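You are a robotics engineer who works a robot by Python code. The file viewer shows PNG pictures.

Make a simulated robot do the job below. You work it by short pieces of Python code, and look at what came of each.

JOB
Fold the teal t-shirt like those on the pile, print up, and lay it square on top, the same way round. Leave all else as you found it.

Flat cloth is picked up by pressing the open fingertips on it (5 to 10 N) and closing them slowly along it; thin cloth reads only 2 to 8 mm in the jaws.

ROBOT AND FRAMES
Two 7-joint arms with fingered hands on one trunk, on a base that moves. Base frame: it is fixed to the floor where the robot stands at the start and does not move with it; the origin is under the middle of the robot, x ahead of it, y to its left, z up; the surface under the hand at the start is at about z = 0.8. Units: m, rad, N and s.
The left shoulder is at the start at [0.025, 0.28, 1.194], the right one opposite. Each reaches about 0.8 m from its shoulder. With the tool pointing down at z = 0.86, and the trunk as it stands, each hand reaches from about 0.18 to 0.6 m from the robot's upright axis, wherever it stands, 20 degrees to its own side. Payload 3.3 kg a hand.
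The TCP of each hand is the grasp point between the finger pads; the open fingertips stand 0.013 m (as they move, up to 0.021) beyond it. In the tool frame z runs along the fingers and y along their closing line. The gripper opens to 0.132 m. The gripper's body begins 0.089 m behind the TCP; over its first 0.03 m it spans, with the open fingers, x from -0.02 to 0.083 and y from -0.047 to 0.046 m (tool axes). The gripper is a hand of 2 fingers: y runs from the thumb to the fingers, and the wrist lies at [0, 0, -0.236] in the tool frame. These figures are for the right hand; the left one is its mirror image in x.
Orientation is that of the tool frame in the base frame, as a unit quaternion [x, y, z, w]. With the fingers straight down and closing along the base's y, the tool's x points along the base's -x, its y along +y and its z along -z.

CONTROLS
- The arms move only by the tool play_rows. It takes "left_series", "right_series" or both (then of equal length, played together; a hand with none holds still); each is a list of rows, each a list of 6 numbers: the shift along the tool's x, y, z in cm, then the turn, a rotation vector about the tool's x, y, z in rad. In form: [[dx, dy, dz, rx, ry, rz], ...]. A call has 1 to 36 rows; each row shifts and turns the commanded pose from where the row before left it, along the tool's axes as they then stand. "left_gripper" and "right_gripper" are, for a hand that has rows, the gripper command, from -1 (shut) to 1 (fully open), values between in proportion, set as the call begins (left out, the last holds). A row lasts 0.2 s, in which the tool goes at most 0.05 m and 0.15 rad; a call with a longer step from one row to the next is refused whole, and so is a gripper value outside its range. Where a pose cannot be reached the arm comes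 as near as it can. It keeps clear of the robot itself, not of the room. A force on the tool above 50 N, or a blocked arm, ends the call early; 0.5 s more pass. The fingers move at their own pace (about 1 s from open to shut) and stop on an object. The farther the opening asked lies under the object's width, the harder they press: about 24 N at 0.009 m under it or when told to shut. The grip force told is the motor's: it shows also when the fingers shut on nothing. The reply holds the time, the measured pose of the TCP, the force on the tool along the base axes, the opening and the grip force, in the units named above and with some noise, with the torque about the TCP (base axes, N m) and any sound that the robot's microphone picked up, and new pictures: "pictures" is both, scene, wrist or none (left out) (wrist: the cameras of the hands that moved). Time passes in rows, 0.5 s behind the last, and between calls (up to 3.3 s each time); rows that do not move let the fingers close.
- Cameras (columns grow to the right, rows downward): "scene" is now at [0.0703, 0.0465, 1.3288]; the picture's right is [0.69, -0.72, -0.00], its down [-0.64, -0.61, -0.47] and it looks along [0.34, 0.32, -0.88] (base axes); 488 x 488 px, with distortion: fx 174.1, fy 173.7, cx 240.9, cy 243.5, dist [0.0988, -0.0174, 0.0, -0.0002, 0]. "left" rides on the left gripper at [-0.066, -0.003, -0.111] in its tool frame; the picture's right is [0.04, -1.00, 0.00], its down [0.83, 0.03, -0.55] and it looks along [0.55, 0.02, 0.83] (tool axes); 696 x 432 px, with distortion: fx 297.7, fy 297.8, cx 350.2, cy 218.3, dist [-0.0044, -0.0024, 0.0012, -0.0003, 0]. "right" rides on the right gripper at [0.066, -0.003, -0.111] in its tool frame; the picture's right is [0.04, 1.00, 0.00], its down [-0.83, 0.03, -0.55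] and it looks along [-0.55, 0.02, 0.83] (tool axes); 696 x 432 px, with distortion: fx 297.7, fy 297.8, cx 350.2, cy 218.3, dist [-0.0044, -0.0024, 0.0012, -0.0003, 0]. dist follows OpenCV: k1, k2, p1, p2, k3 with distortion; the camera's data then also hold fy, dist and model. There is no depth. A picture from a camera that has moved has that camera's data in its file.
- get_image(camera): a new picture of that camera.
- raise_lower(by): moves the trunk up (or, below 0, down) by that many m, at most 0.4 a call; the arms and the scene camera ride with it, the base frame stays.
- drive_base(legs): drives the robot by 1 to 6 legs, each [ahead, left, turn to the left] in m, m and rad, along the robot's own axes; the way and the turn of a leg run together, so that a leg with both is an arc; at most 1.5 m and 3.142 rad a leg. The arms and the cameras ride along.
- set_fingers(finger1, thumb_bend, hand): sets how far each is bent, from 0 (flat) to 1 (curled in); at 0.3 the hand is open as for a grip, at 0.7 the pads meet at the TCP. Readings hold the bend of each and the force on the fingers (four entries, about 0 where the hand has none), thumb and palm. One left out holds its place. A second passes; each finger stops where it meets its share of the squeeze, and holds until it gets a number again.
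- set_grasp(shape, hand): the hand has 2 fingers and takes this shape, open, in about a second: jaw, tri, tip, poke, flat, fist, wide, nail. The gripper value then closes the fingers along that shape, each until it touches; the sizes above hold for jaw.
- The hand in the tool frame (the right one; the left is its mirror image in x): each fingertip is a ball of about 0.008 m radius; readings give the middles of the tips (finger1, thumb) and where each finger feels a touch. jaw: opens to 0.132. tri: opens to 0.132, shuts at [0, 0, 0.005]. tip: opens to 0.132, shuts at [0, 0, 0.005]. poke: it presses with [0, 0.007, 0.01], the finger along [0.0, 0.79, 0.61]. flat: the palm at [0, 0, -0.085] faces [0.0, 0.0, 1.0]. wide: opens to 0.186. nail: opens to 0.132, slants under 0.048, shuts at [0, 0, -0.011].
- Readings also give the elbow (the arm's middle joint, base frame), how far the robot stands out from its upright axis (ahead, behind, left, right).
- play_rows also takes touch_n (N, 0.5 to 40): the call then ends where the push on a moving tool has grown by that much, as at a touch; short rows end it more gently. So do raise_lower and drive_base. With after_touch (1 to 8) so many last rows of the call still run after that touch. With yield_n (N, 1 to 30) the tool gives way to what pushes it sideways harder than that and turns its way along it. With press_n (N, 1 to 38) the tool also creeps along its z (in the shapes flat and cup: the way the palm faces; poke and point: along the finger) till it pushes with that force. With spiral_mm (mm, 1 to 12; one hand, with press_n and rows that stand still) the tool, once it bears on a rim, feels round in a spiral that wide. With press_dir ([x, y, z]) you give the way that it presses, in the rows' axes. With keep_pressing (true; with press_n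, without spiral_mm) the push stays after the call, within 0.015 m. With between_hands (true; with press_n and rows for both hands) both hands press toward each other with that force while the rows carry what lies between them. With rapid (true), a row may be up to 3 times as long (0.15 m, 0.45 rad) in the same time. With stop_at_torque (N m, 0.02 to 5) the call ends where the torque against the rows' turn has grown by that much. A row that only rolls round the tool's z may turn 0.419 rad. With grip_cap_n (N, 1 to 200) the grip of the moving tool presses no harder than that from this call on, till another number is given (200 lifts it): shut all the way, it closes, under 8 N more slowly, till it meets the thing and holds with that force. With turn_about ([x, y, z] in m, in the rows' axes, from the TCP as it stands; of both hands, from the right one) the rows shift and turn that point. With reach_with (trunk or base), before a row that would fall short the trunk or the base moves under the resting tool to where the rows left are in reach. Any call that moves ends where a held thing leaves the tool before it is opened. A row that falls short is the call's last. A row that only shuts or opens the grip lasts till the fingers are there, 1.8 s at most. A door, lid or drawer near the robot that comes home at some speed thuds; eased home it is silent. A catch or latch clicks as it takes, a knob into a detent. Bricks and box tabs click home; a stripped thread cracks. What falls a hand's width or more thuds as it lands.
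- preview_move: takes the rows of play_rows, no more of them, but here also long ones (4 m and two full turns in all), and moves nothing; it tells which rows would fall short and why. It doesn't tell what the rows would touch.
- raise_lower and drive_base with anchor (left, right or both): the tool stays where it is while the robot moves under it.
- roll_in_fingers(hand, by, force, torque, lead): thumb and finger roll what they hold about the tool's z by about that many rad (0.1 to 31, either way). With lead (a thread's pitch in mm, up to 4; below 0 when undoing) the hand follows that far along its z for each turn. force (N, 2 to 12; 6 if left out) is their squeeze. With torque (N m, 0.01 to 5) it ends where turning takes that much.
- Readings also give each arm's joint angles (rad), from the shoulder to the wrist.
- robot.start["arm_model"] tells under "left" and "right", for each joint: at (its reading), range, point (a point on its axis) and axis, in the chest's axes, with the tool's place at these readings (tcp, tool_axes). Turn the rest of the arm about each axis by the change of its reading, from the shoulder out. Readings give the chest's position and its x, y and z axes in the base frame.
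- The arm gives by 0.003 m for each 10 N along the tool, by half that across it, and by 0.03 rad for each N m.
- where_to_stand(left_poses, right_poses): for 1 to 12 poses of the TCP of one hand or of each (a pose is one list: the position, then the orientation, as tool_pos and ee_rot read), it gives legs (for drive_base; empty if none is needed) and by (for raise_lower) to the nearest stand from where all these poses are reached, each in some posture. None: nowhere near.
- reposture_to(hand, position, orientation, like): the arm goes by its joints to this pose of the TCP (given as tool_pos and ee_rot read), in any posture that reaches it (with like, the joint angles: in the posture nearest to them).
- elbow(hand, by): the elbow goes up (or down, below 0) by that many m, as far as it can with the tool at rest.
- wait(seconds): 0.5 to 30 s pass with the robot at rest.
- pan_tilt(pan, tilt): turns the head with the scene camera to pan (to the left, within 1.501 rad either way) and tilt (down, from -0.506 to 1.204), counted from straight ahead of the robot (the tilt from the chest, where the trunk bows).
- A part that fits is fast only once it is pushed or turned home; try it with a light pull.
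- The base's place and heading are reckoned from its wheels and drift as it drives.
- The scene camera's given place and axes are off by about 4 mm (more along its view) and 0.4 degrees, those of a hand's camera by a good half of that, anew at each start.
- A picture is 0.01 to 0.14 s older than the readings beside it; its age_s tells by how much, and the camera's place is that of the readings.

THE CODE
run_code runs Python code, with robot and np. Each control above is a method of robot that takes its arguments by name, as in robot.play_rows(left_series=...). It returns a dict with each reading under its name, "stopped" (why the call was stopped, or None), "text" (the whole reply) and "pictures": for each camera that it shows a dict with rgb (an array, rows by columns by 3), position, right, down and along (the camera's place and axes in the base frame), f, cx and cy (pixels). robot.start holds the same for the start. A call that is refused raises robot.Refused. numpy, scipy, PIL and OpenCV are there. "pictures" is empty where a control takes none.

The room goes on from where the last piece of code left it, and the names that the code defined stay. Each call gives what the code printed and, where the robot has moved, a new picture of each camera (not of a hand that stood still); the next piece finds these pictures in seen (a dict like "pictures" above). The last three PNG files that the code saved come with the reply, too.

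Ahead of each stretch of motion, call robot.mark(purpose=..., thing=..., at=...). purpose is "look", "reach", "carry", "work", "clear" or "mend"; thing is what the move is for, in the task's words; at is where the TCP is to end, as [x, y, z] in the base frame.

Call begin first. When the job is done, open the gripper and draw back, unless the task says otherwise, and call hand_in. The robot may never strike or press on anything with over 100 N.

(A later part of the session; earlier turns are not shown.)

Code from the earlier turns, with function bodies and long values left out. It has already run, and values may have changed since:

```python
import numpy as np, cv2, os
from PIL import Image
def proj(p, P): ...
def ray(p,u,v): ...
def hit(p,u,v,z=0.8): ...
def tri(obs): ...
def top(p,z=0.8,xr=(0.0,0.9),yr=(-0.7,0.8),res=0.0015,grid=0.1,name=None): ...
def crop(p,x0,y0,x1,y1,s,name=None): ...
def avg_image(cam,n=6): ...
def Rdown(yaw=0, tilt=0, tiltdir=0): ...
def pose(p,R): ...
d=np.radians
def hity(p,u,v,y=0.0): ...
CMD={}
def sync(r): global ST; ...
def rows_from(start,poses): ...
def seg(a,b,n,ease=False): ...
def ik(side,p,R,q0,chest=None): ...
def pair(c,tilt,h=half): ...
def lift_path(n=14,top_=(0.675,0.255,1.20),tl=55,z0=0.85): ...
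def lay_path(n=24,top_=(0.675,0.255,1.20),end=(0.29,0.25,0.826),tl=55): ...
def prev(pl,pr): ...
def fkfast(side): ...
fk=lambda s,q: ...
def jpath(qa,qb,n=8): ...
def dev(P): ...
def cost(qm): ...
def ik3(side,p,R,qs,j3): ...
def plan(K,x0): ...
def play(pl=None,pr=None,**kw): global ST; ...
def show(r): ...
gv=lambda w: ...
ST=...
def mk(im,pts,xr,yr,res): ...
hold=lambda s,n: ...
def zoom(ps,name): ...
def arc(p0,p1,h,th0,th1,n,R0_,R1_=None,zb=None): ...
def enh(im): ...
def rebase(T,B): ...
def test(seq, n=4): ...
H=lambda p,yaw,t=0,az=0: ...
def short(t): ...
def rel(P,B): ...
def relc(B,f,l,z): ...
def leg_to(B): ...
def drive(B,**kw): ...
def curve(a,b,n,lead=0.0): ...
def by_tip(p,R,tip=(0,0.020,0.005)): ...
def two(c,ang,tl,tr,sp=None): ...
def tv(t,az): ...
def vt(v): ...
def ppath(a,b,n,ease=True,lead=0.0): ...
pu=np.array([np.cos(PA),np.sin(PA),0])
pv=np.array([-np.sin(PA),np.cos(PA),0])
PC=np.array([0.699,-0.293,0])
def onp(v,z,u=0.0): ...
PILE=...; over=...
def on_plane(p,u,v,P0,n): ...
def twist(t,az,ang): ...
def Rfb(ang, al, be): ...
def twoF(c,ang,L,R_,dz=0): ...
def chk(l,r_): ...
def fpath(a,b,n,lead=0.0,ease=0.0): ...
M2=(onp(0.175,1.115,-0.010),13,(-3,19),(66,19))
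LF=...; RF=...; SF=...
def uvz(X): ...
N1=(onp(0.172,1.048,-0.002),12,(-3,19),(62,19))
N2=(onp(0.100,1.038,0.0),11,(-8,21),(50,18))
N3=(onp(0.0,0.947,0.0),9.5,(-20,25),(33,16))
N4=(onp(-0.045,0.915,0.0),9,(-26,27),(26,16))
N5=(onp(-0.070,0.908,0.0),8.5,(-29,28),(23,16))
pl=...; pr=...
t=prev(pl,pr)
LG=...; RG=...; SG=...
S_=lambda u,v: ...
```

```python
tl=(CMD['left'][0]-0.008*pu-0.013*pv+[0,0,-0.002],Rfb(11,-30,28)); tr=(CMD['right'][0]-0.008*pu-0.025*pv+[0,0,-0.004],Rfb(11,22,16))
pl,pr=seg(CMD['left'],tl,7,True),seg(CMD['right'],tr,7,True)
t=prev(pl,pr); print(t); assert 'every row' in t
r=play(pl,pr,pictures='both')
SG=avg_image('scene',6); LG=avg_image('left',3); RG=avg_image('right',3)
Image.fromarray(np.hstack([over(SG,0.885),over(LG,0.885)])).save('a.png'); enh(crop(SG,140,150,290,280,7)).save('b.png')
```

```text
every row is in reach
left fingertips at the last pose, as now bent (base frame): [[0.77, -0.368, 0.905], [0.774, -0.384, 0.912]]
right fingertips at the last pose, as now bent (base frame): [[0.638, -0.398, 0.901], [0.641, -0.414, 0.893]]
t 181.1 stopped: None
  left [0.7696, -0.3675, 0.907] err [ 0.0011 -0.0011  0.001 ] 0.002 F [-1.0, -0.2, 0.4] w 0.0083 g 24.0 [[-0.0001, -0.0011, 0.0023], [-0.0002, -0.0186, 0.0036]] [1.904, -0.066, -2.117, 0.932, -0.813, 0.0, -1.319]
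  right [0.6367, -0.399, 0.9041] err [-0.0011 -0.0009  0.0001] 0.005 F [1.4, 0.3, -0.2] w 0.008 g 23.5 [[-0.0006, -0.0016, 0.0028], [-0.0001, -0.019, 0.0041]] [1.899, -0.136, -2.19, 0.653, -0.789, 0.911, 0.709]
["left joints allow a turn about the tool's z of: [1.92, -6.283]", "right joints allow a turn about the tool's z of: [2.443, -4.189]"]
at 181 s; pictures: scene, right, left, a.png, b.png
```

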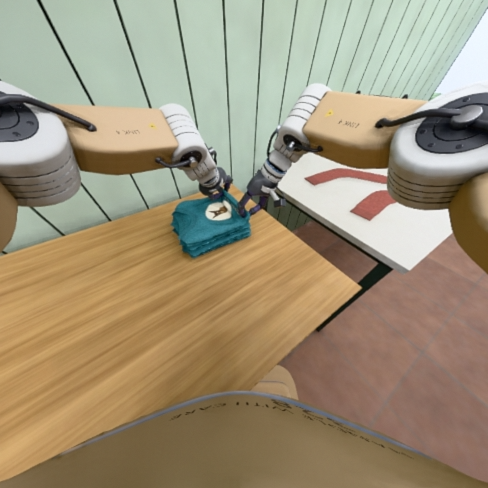

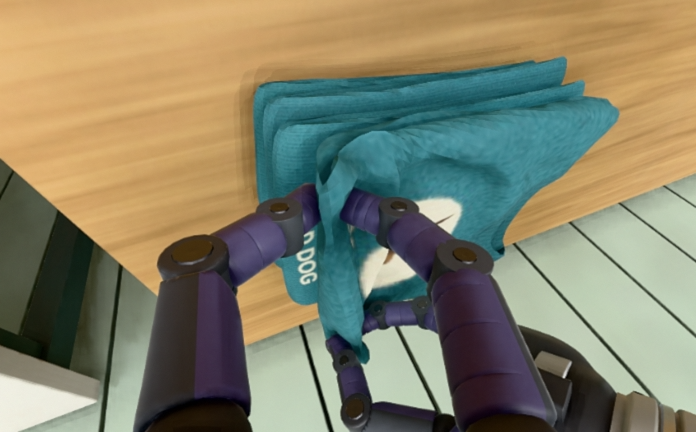

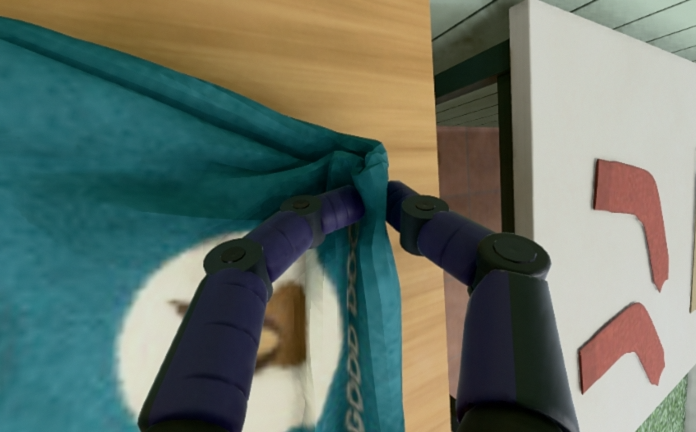

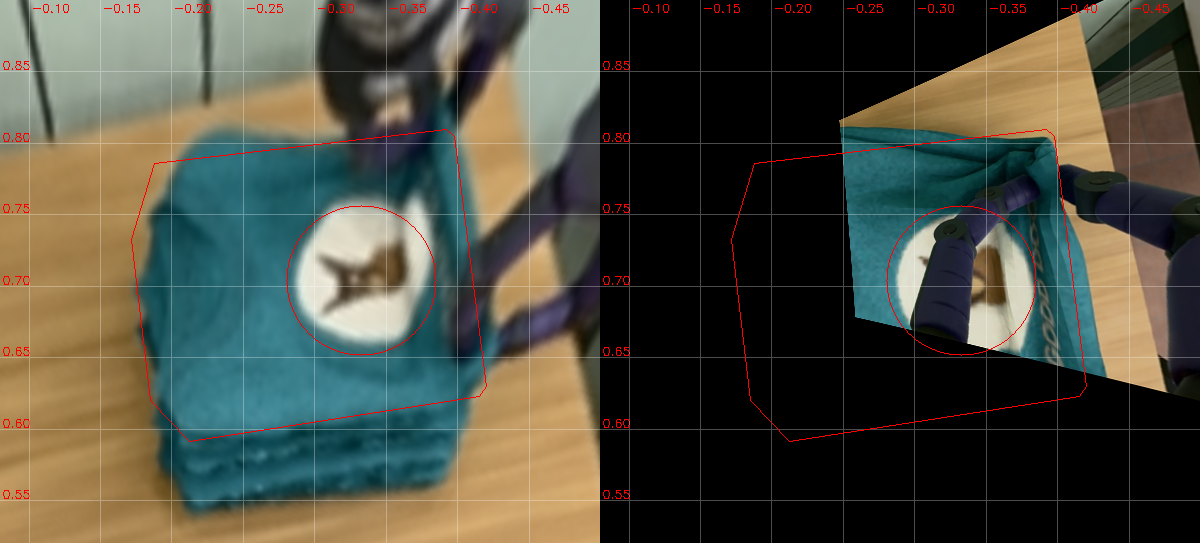

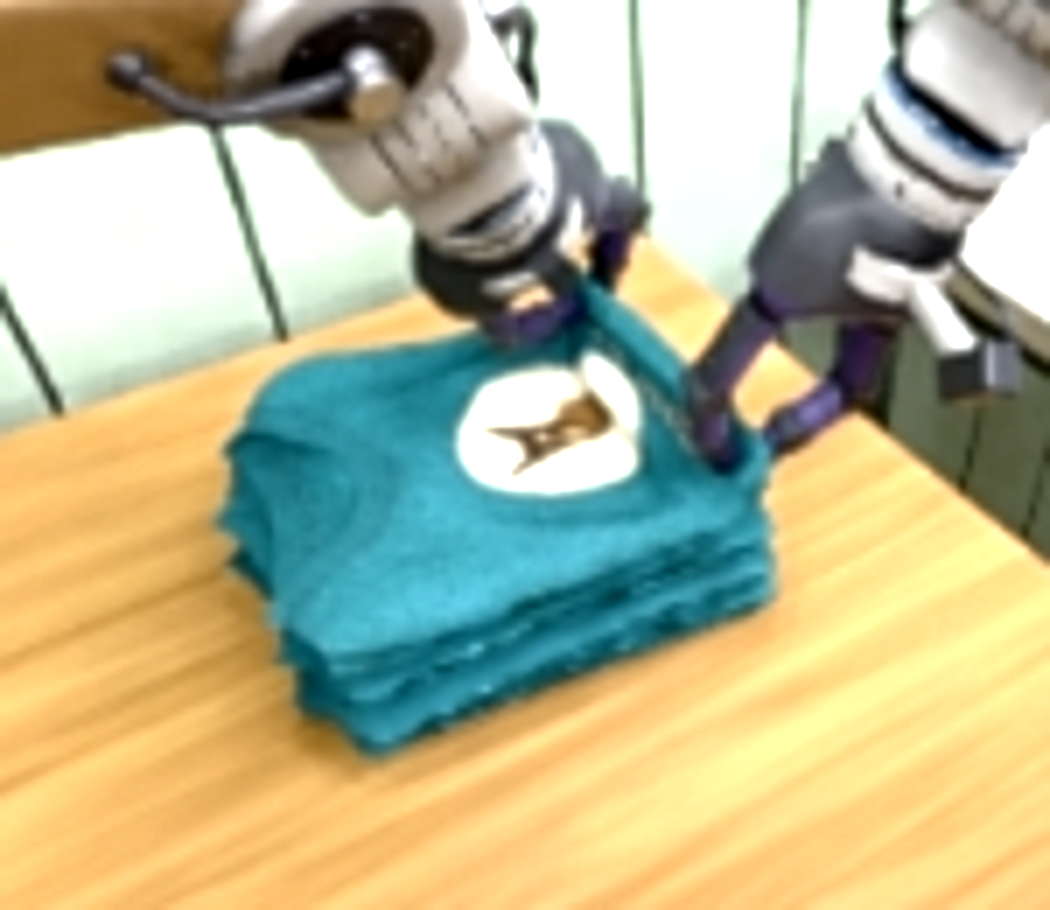

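```python
robot.mark(purpose="clear",thing="folded teal t-shirt on the pile",at=[0.745,-0.36,0.975])
tl=(CMD['left'][0]+[-0.02,0.0,0.07],CMD['left'][1]); tr=(CMD['right'][0]+[-0.005,-0.015,0.07],CMD['right'][1])
pl=hold('left',3)+seg(CMD['left'],tl,6,True); pr=hold('right',3)+seg(CMD['right'],tr,6,True)
t=prev(pl,pr); print(t); assert 'every row' in t
r=play(pl,pr,left_gripper=gv(0.045),right_gripper=gv(0.045),pictures='both')
SH=avg_image('scene',6); LH=avg_image('left',3); RH_=avg_image('right',3)
Image.fromarray(np.hstack([over(SH,0.885),over(LH,0.885)])).save('a.png'); enh(crop(SH,140,150,290,280,7)).save('b.png'); enh(crop(RH_,220,20,600,300,3)).save('c.png')
```

```text
every row is in reach
left fingertips at the last pose, as now bent (base frame): [[0.75, -0.368, 0.975], [0.754, -0.384, 0.982]]
right fingertips at the last pose, as now bent (base frame): [[0.633, -0.413, 0.971], [0.636, -0.429, 0.964]]
t 184.0 stopped: None
  left [0.7487, -0.3665, 0.9766] err [ 0.0002 -0.0001  0.0006] 0.003 F [-0.3, -0.4, 0.3] w 0.0449 g 0.1 [[0.0, 0.0301, 0.0045], [-0.0003, -0.0312, 0.0054]] [2.08, -0.058, -2.089, 1.031, -0.904, 0.082, -1.243]
  right [0.6305, -0.4128, 0.9738] err [-0.0023  0.0003 -0.0002] 0.007 F [-0.1, 0.2, 0.4] w 0.0461 g 0.1 [[0.0, 0.0315, 0.0042], [-0.0005, -0.0315, 0.0046]] [2.039, -0.134, -2.253, 0.621, -0.82, 1.086, 0.719]
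["left joints allow a turn about the tool's z of: [2.094, -6.283]", "right joints allow a turn about the tool's z of: [2.443, -4.189]"]
at 184 s; pictures: scene, right, left, a.png, b.png, c.png
```

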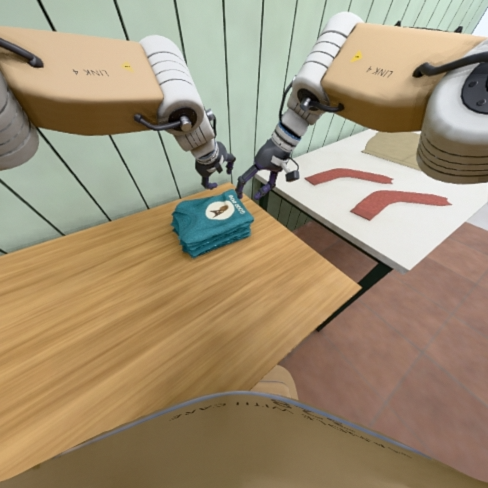

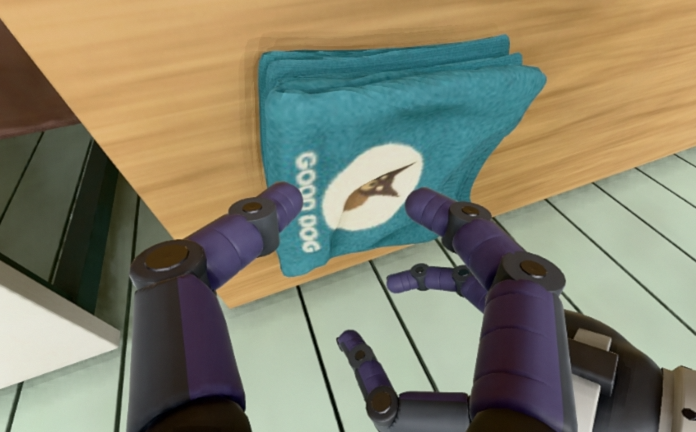

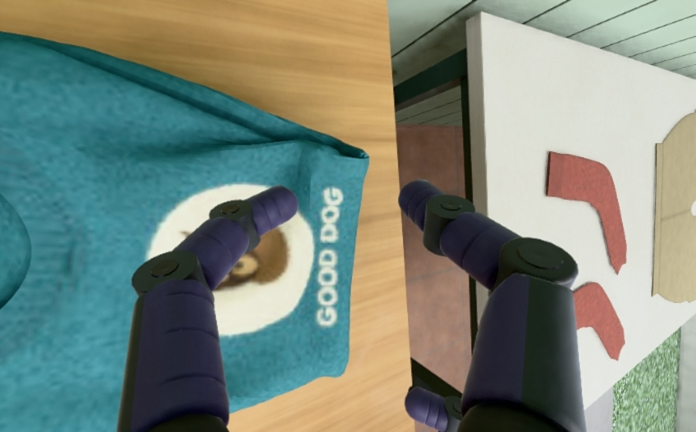

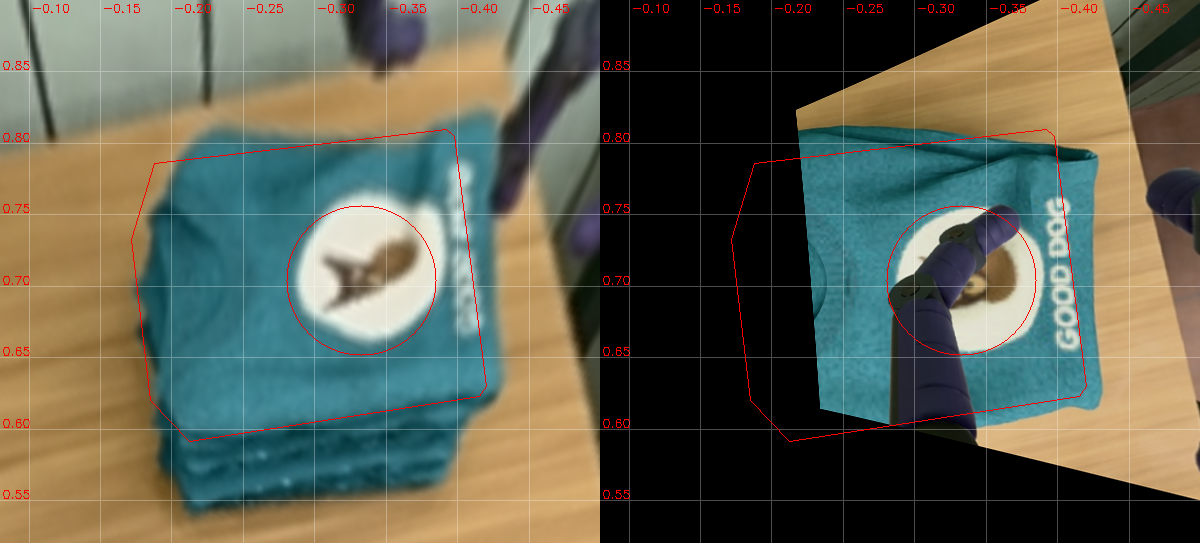

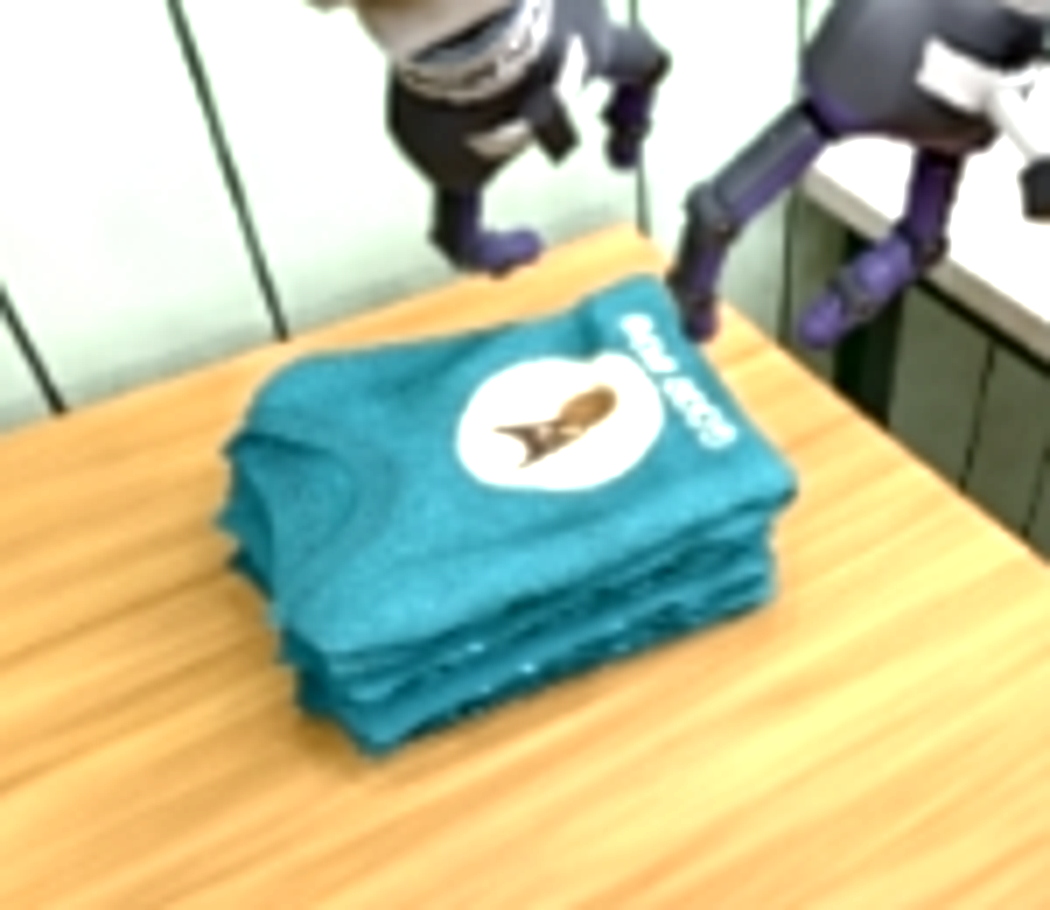

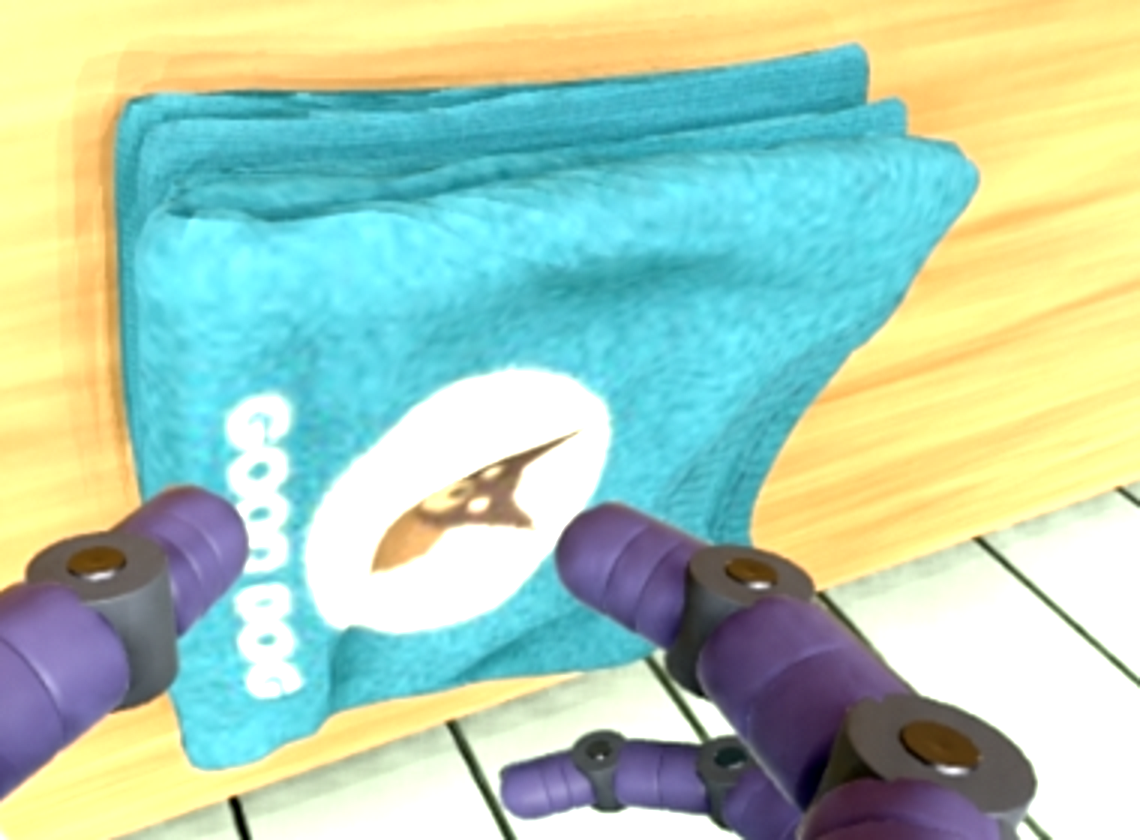

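```python
S_=lambda u,v:(SH,140+u/7-.5,150+v/7-.5); R_=lambda u,v:(RH_,220+u/3-.33,20+v/3-.33)
pts=dict(F_near=[(LH,346,372),R_(150,222),S_(795,485)],F_far=[(LH,367,157),R_(192,765),S_(652,277)],
 G1=[(LH,327,319),R_(260,415),S_(718,437)],G2=[(LH,333,195),R_(275,688),S_(635,325)],
 earnear=[R_(578,432),S_(521,466)],earfar=[R_(530,525),S_(495,431)],nearsh=[R_(955,145),S_(322,660)],nearcollar=[R_(977,182),S_(285,628)],
 neck=[(LH,30,248),S_(358,492)],farsh=[(LH,2,32),S_(305,357)])
for nm,o in pts.items():
    X,e=tri(o); print(nm,uvz(X),[list(map(float,x)) for x in e])
print([uvz(np.r_[p,0])[:2] for p in PILE])
enh(crop(LH,0,0,400,432,2)).save('a.png')
```

```text
F_near [-0.095 -0.123  0.891] [[1.0, -3.0], [5.4, -2.8], [0.6, -0.3]]
F_far [ 0.071 -0.135  0.904] [[2.4, -2.2], [2.6, -2.2], [0.4, -0.0]]
G1 [-0.049 -0.106  0.893] [[1.3, -1.7], [2.0, -2.5], [0.1, -0.3]]
G2 [ 0.043 -0.108  0.902] [[2.3, -1.3], [1.2, -3.6], [-0.0, -0.5]]
earnear [-0.021 -0.015  0.891] [[-0.2, -0.4], [-0.0, -0.1]]
earfar [ 0.021 -0.018  0.883] [[-0.5, -1.5], [-0.2, -0.4]]
nearsh [-0.082  0.102  0.876] [[0.8, 2.7], [0.5, 0.6]]
nearcollar [-0.072  0.109  0.886] [[2.0, 6.6], [1.2, 1.7]]
neck [0.014 0.055 0.878] [[1.9, 0.3], [-0.2, -0.0]]
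farsh [0.113 0.051 0.893] [[15.8, 9.5], [-1.6, -0.6]]
[array([-0.096,  0.095]), array([-0.064,  0.118]), array([0.05 , 0.115]), array([0.1  , 0.092]), array([ 0.097, -0.113]), array([ 0.091, -0.118]), array([-0.086, -0.116]), array([-0.092, -0.111])]
at 184 s; pictures: a.png
```

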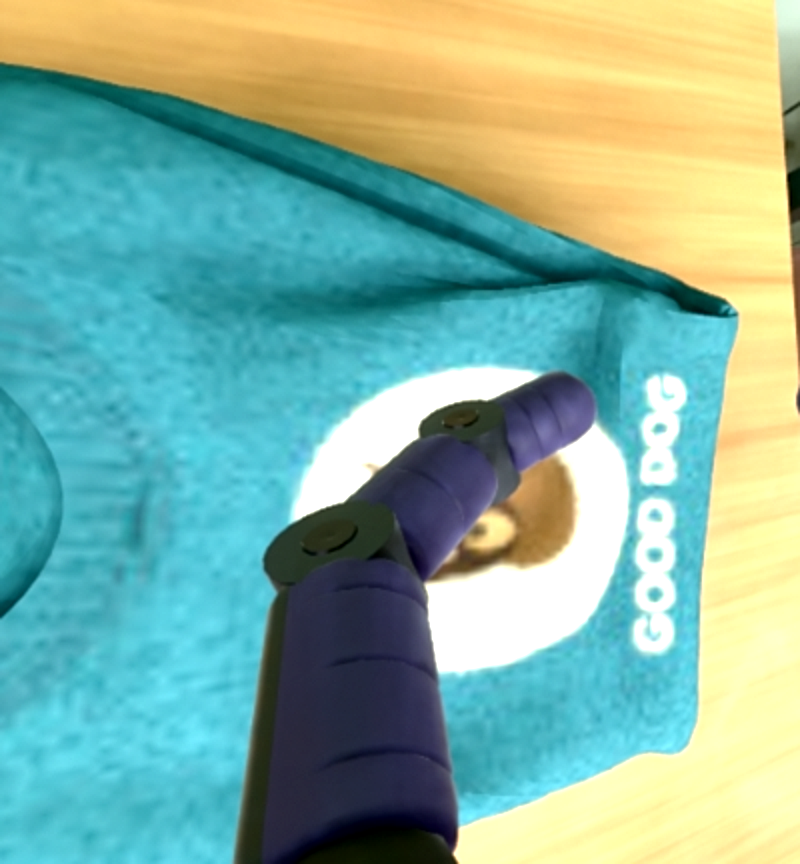

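```python
robot.mark(purpose="work",thing="folded teal t-shirt, pat the raised corner flat",at=[0.763,-0.392,0.886])
RLp=Rfb(11,-28,30)
tip=(0,0.008,0.005)
aL=by_tip(onp(-0.101,0.925,0.050),RLp,tip); bL=by_tip(onp(-0.101,0.879,0.050),RLp,tip)
backR=(np.array([0.46,-0.56,1.0]),Rdown(d(5),d(8),d(10)))
pl=seg(CMD['left'],aL,6,True)+seg(aL,bL,7,True)+[bL]*2; pr=seg(CMD['right'],backR,15,True)
t=prev(pl,pr); print(t); assert 'every row' in t
r=play(pl,pr,left_gripper=gv(0.004),right_gripper=1.0,pictures='both')
enh(crop(r['pictures']['scene'],140,150,290,280,7)).save('b.png')
```

```text
every row is in reach
left fingertips at the last pose, as now bent (base frame): [[0.759, -0.367, 0.869], [0.768, -0.42, 0.897]]
right fingertips at the last pose, as now bent (base frame): [[0.457, -0.53, 0.996], [0.463, -0.591, 0.995]]
t 188.2 stopped: None
  left [0.7612, -0.391, 0.8874] err [0.0006 0.0007 0.0009] 0.004 F [0.6, -0.8, 1.8] w 0.0035 g 0.1 [[0.0002, 0.0096, 0.0049], [0.0002, -0.0113, 0.0042]] [1.847, -0.23, -2.217, 0.744, -0.815, 0.056, -1.288]
  right [0.4587, -0.5613, 1.0017] err [-0.0013 -0.0013  0.0017] 0.003 F [0.1, -0.5, -0.3] w 0.1309 g 0.0 [[0.0, 0.0727, 0.0046], [-0.0008, -0.0748, 0.0041]] [2.438, 0.415, -2.131, 1.637, -1.208, 0.637, 0.716]
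["left joints allow a turn about the tool's z of: [1.047, -6.283]", "right joints allow a turn about the tool's z of: [2.269, -3.84]"]
at 188 s; pictures: scene, right, left, b.png
```

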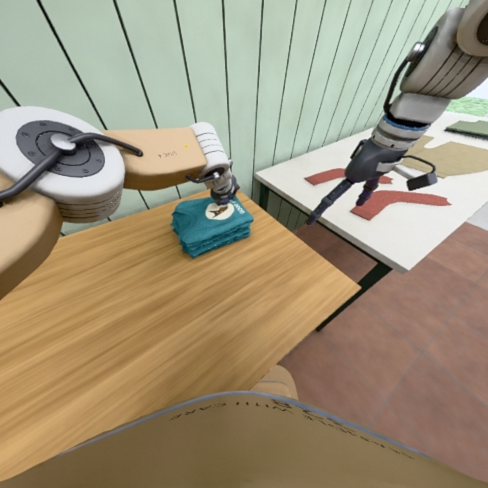

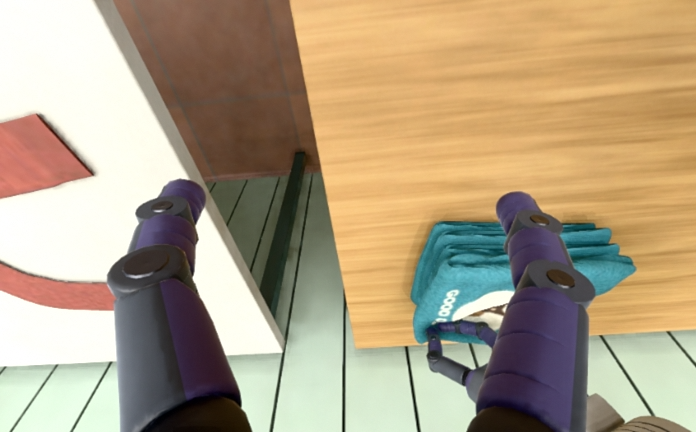

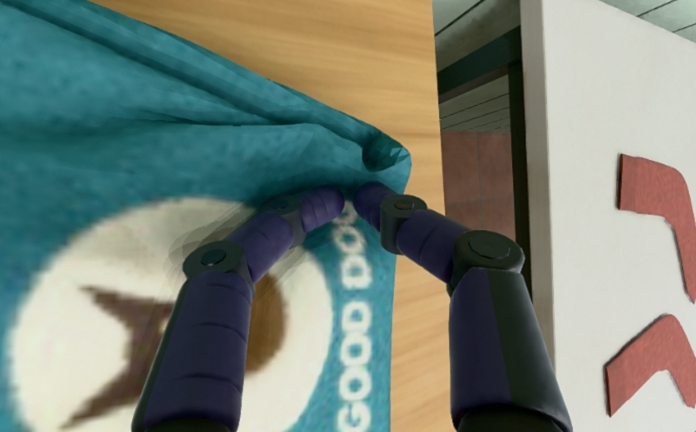

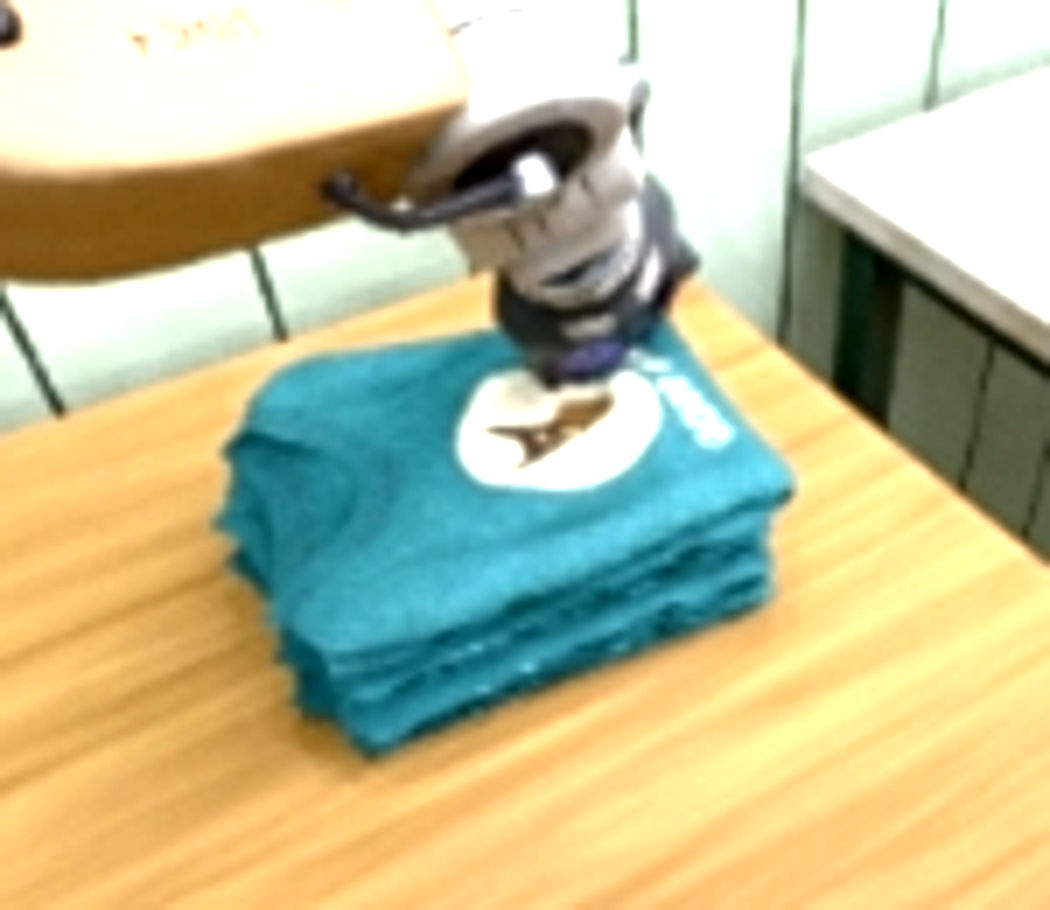

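```python
robot.mark(purpose="clear",thing="folded teal t-shirt on the pile",at=[0.62,-0.25,1.09])
up=(CMD['left'][0]+[-0.005,0.003,0.055],CMD['left'][1]); fin=(np.array([0.62,-0.25,1.09]),Rfb(8,-22,36))
pl1=seg(CMD['left'],up,5); pl2=seg(up,fin,10,True)
t=prev(pl1+pl2,None); print(t); assert 'every row' in t
r=play(pl1,None)
r=play(pl2,None,left_gripper=1.0,pictures='both')
SI=avg_image('scene',6); LI=avg_image('left',4); RI=avg_image('right',3)
Image.fromarray(np.hstack([over(SI,0.885),over(LI,0.885)])).save('a.png'); enh(crop(SI,140,150,290,280,7)).save('b.png'); crop(LI,180,20,600,340,3,'c.png')
```

```text
every row is in reach
left fingertips at the last pose, as now bent (base frame): [[0.622, -0.242, 1.083], [0.624, -0.261, 1.09]]
t 189.7 stopped: None
  left [0.7557, -0.3892, 0.9422] err [ 0.0001 -0.0005  0.0007] 0.002 F [0.2, 0.0, 0.2] w 0.004 g 0.0 [[0.0008, 0.0101, 0.0049], [0.0002, -0.0113, 0.0042]] [1.969, -0.211, -2.166, 0.791, -0.892, 0.113, -1.288]
  right [0.459, -0.5616, 1.0022] err [-0.001  -0.0016  0.0022] 0.004 F [0.6, -0.7, 0.1] w 0.1309 g 0.0 [[0.0, 0.0727, 0.0046], [-0.0008, -0.0748, 0.0041]] [2.438, 0.415, -2.131, 1.634, -1.208, 0.639, 0.714]
["left joints allow a turn about the tool's z of: [1.047, -6.283]"]
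t 192.7 stopped: None
  left [0.6192, -0.2483, 1.0879] err [-0.0008  0.0017 -0.0021] 0.006 F [0.8, 0.0, 0.1] w 0.1321 g 0.0 [[-0.0006, 0.0744, 0.0054], [0.0004, -0.0756, 0.0049]] [2.592, 0.182, -1.925, 1.859, -1.236, 0.143, -0.876]
  right [0.4599, -0.5598, 1.0014] err [-0.0001  0.0002  0.0014] 0.003 F [-0.1, 0.4, 0.8] w 0.1309 g 0.0 [[0.0, 0.0727, 0.0046], [-0.0008, -0.0748, 0.0041]] [2.436, 0.414, -2.133, 1.628, -1.208, 0.641, 0.71]
["left joints allow a turn about the tool's z of: [2.269, -3.84]"]
at 193 s; pictures: scene, left, a.png, b.png, c.png
```

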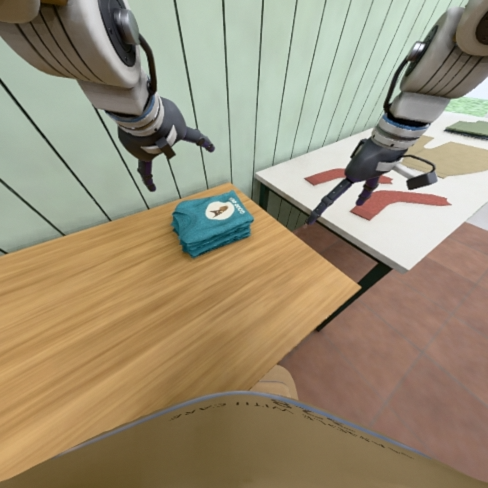

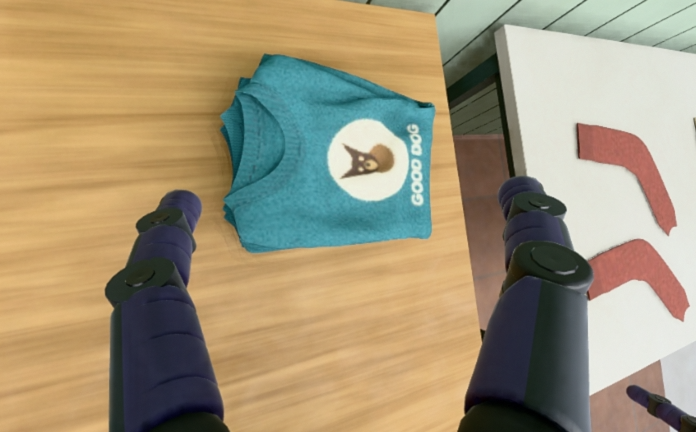

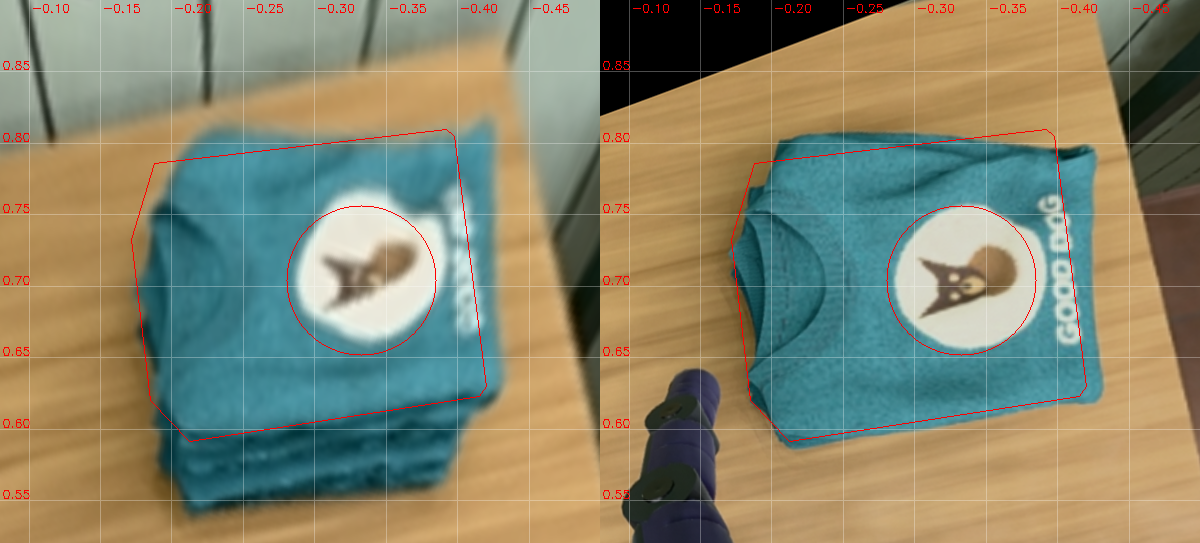

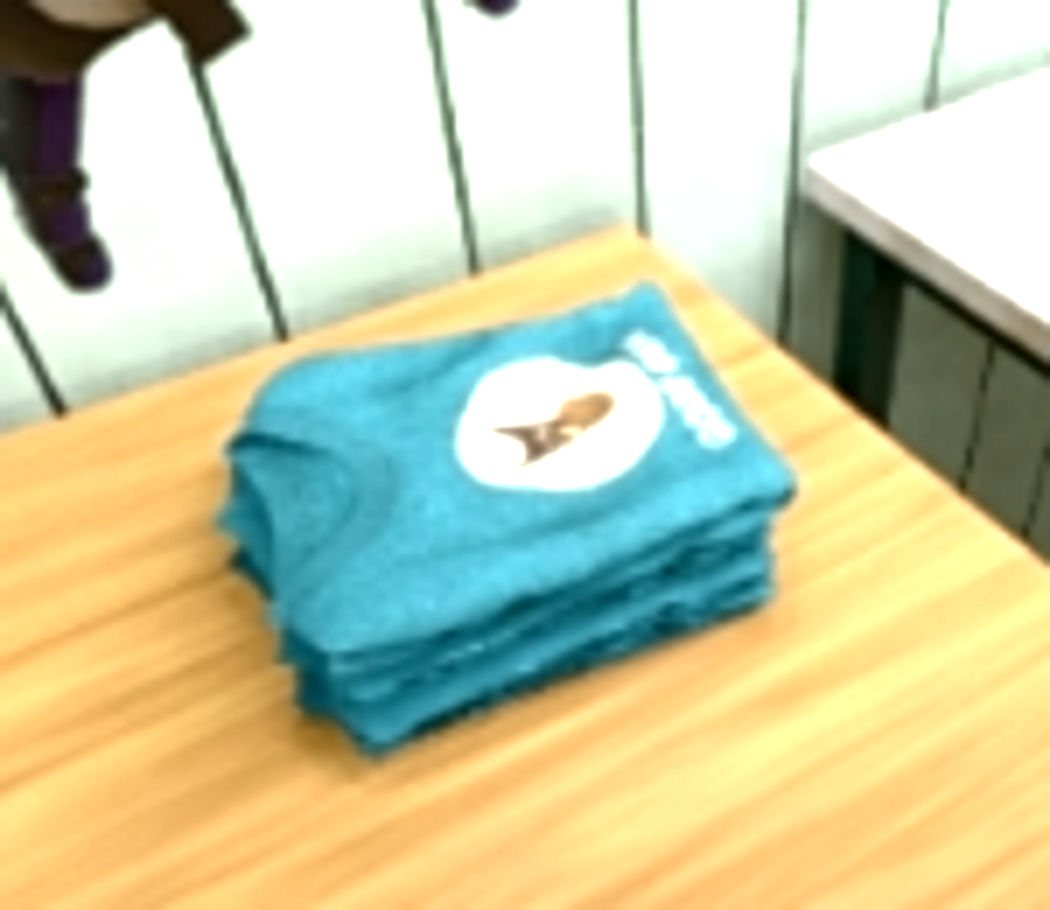

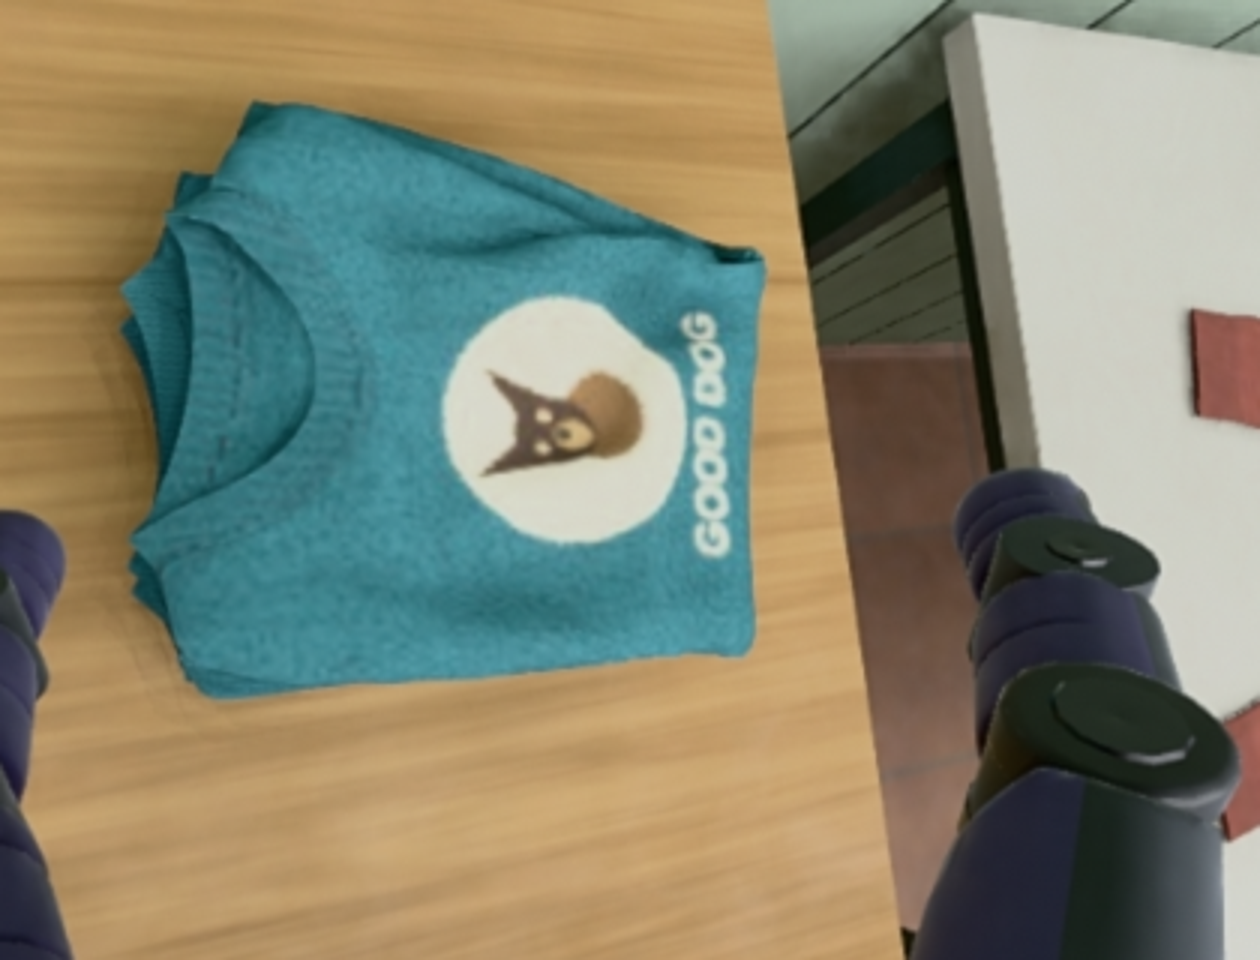

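Request:
hand_in()

```text
Handed in.
```

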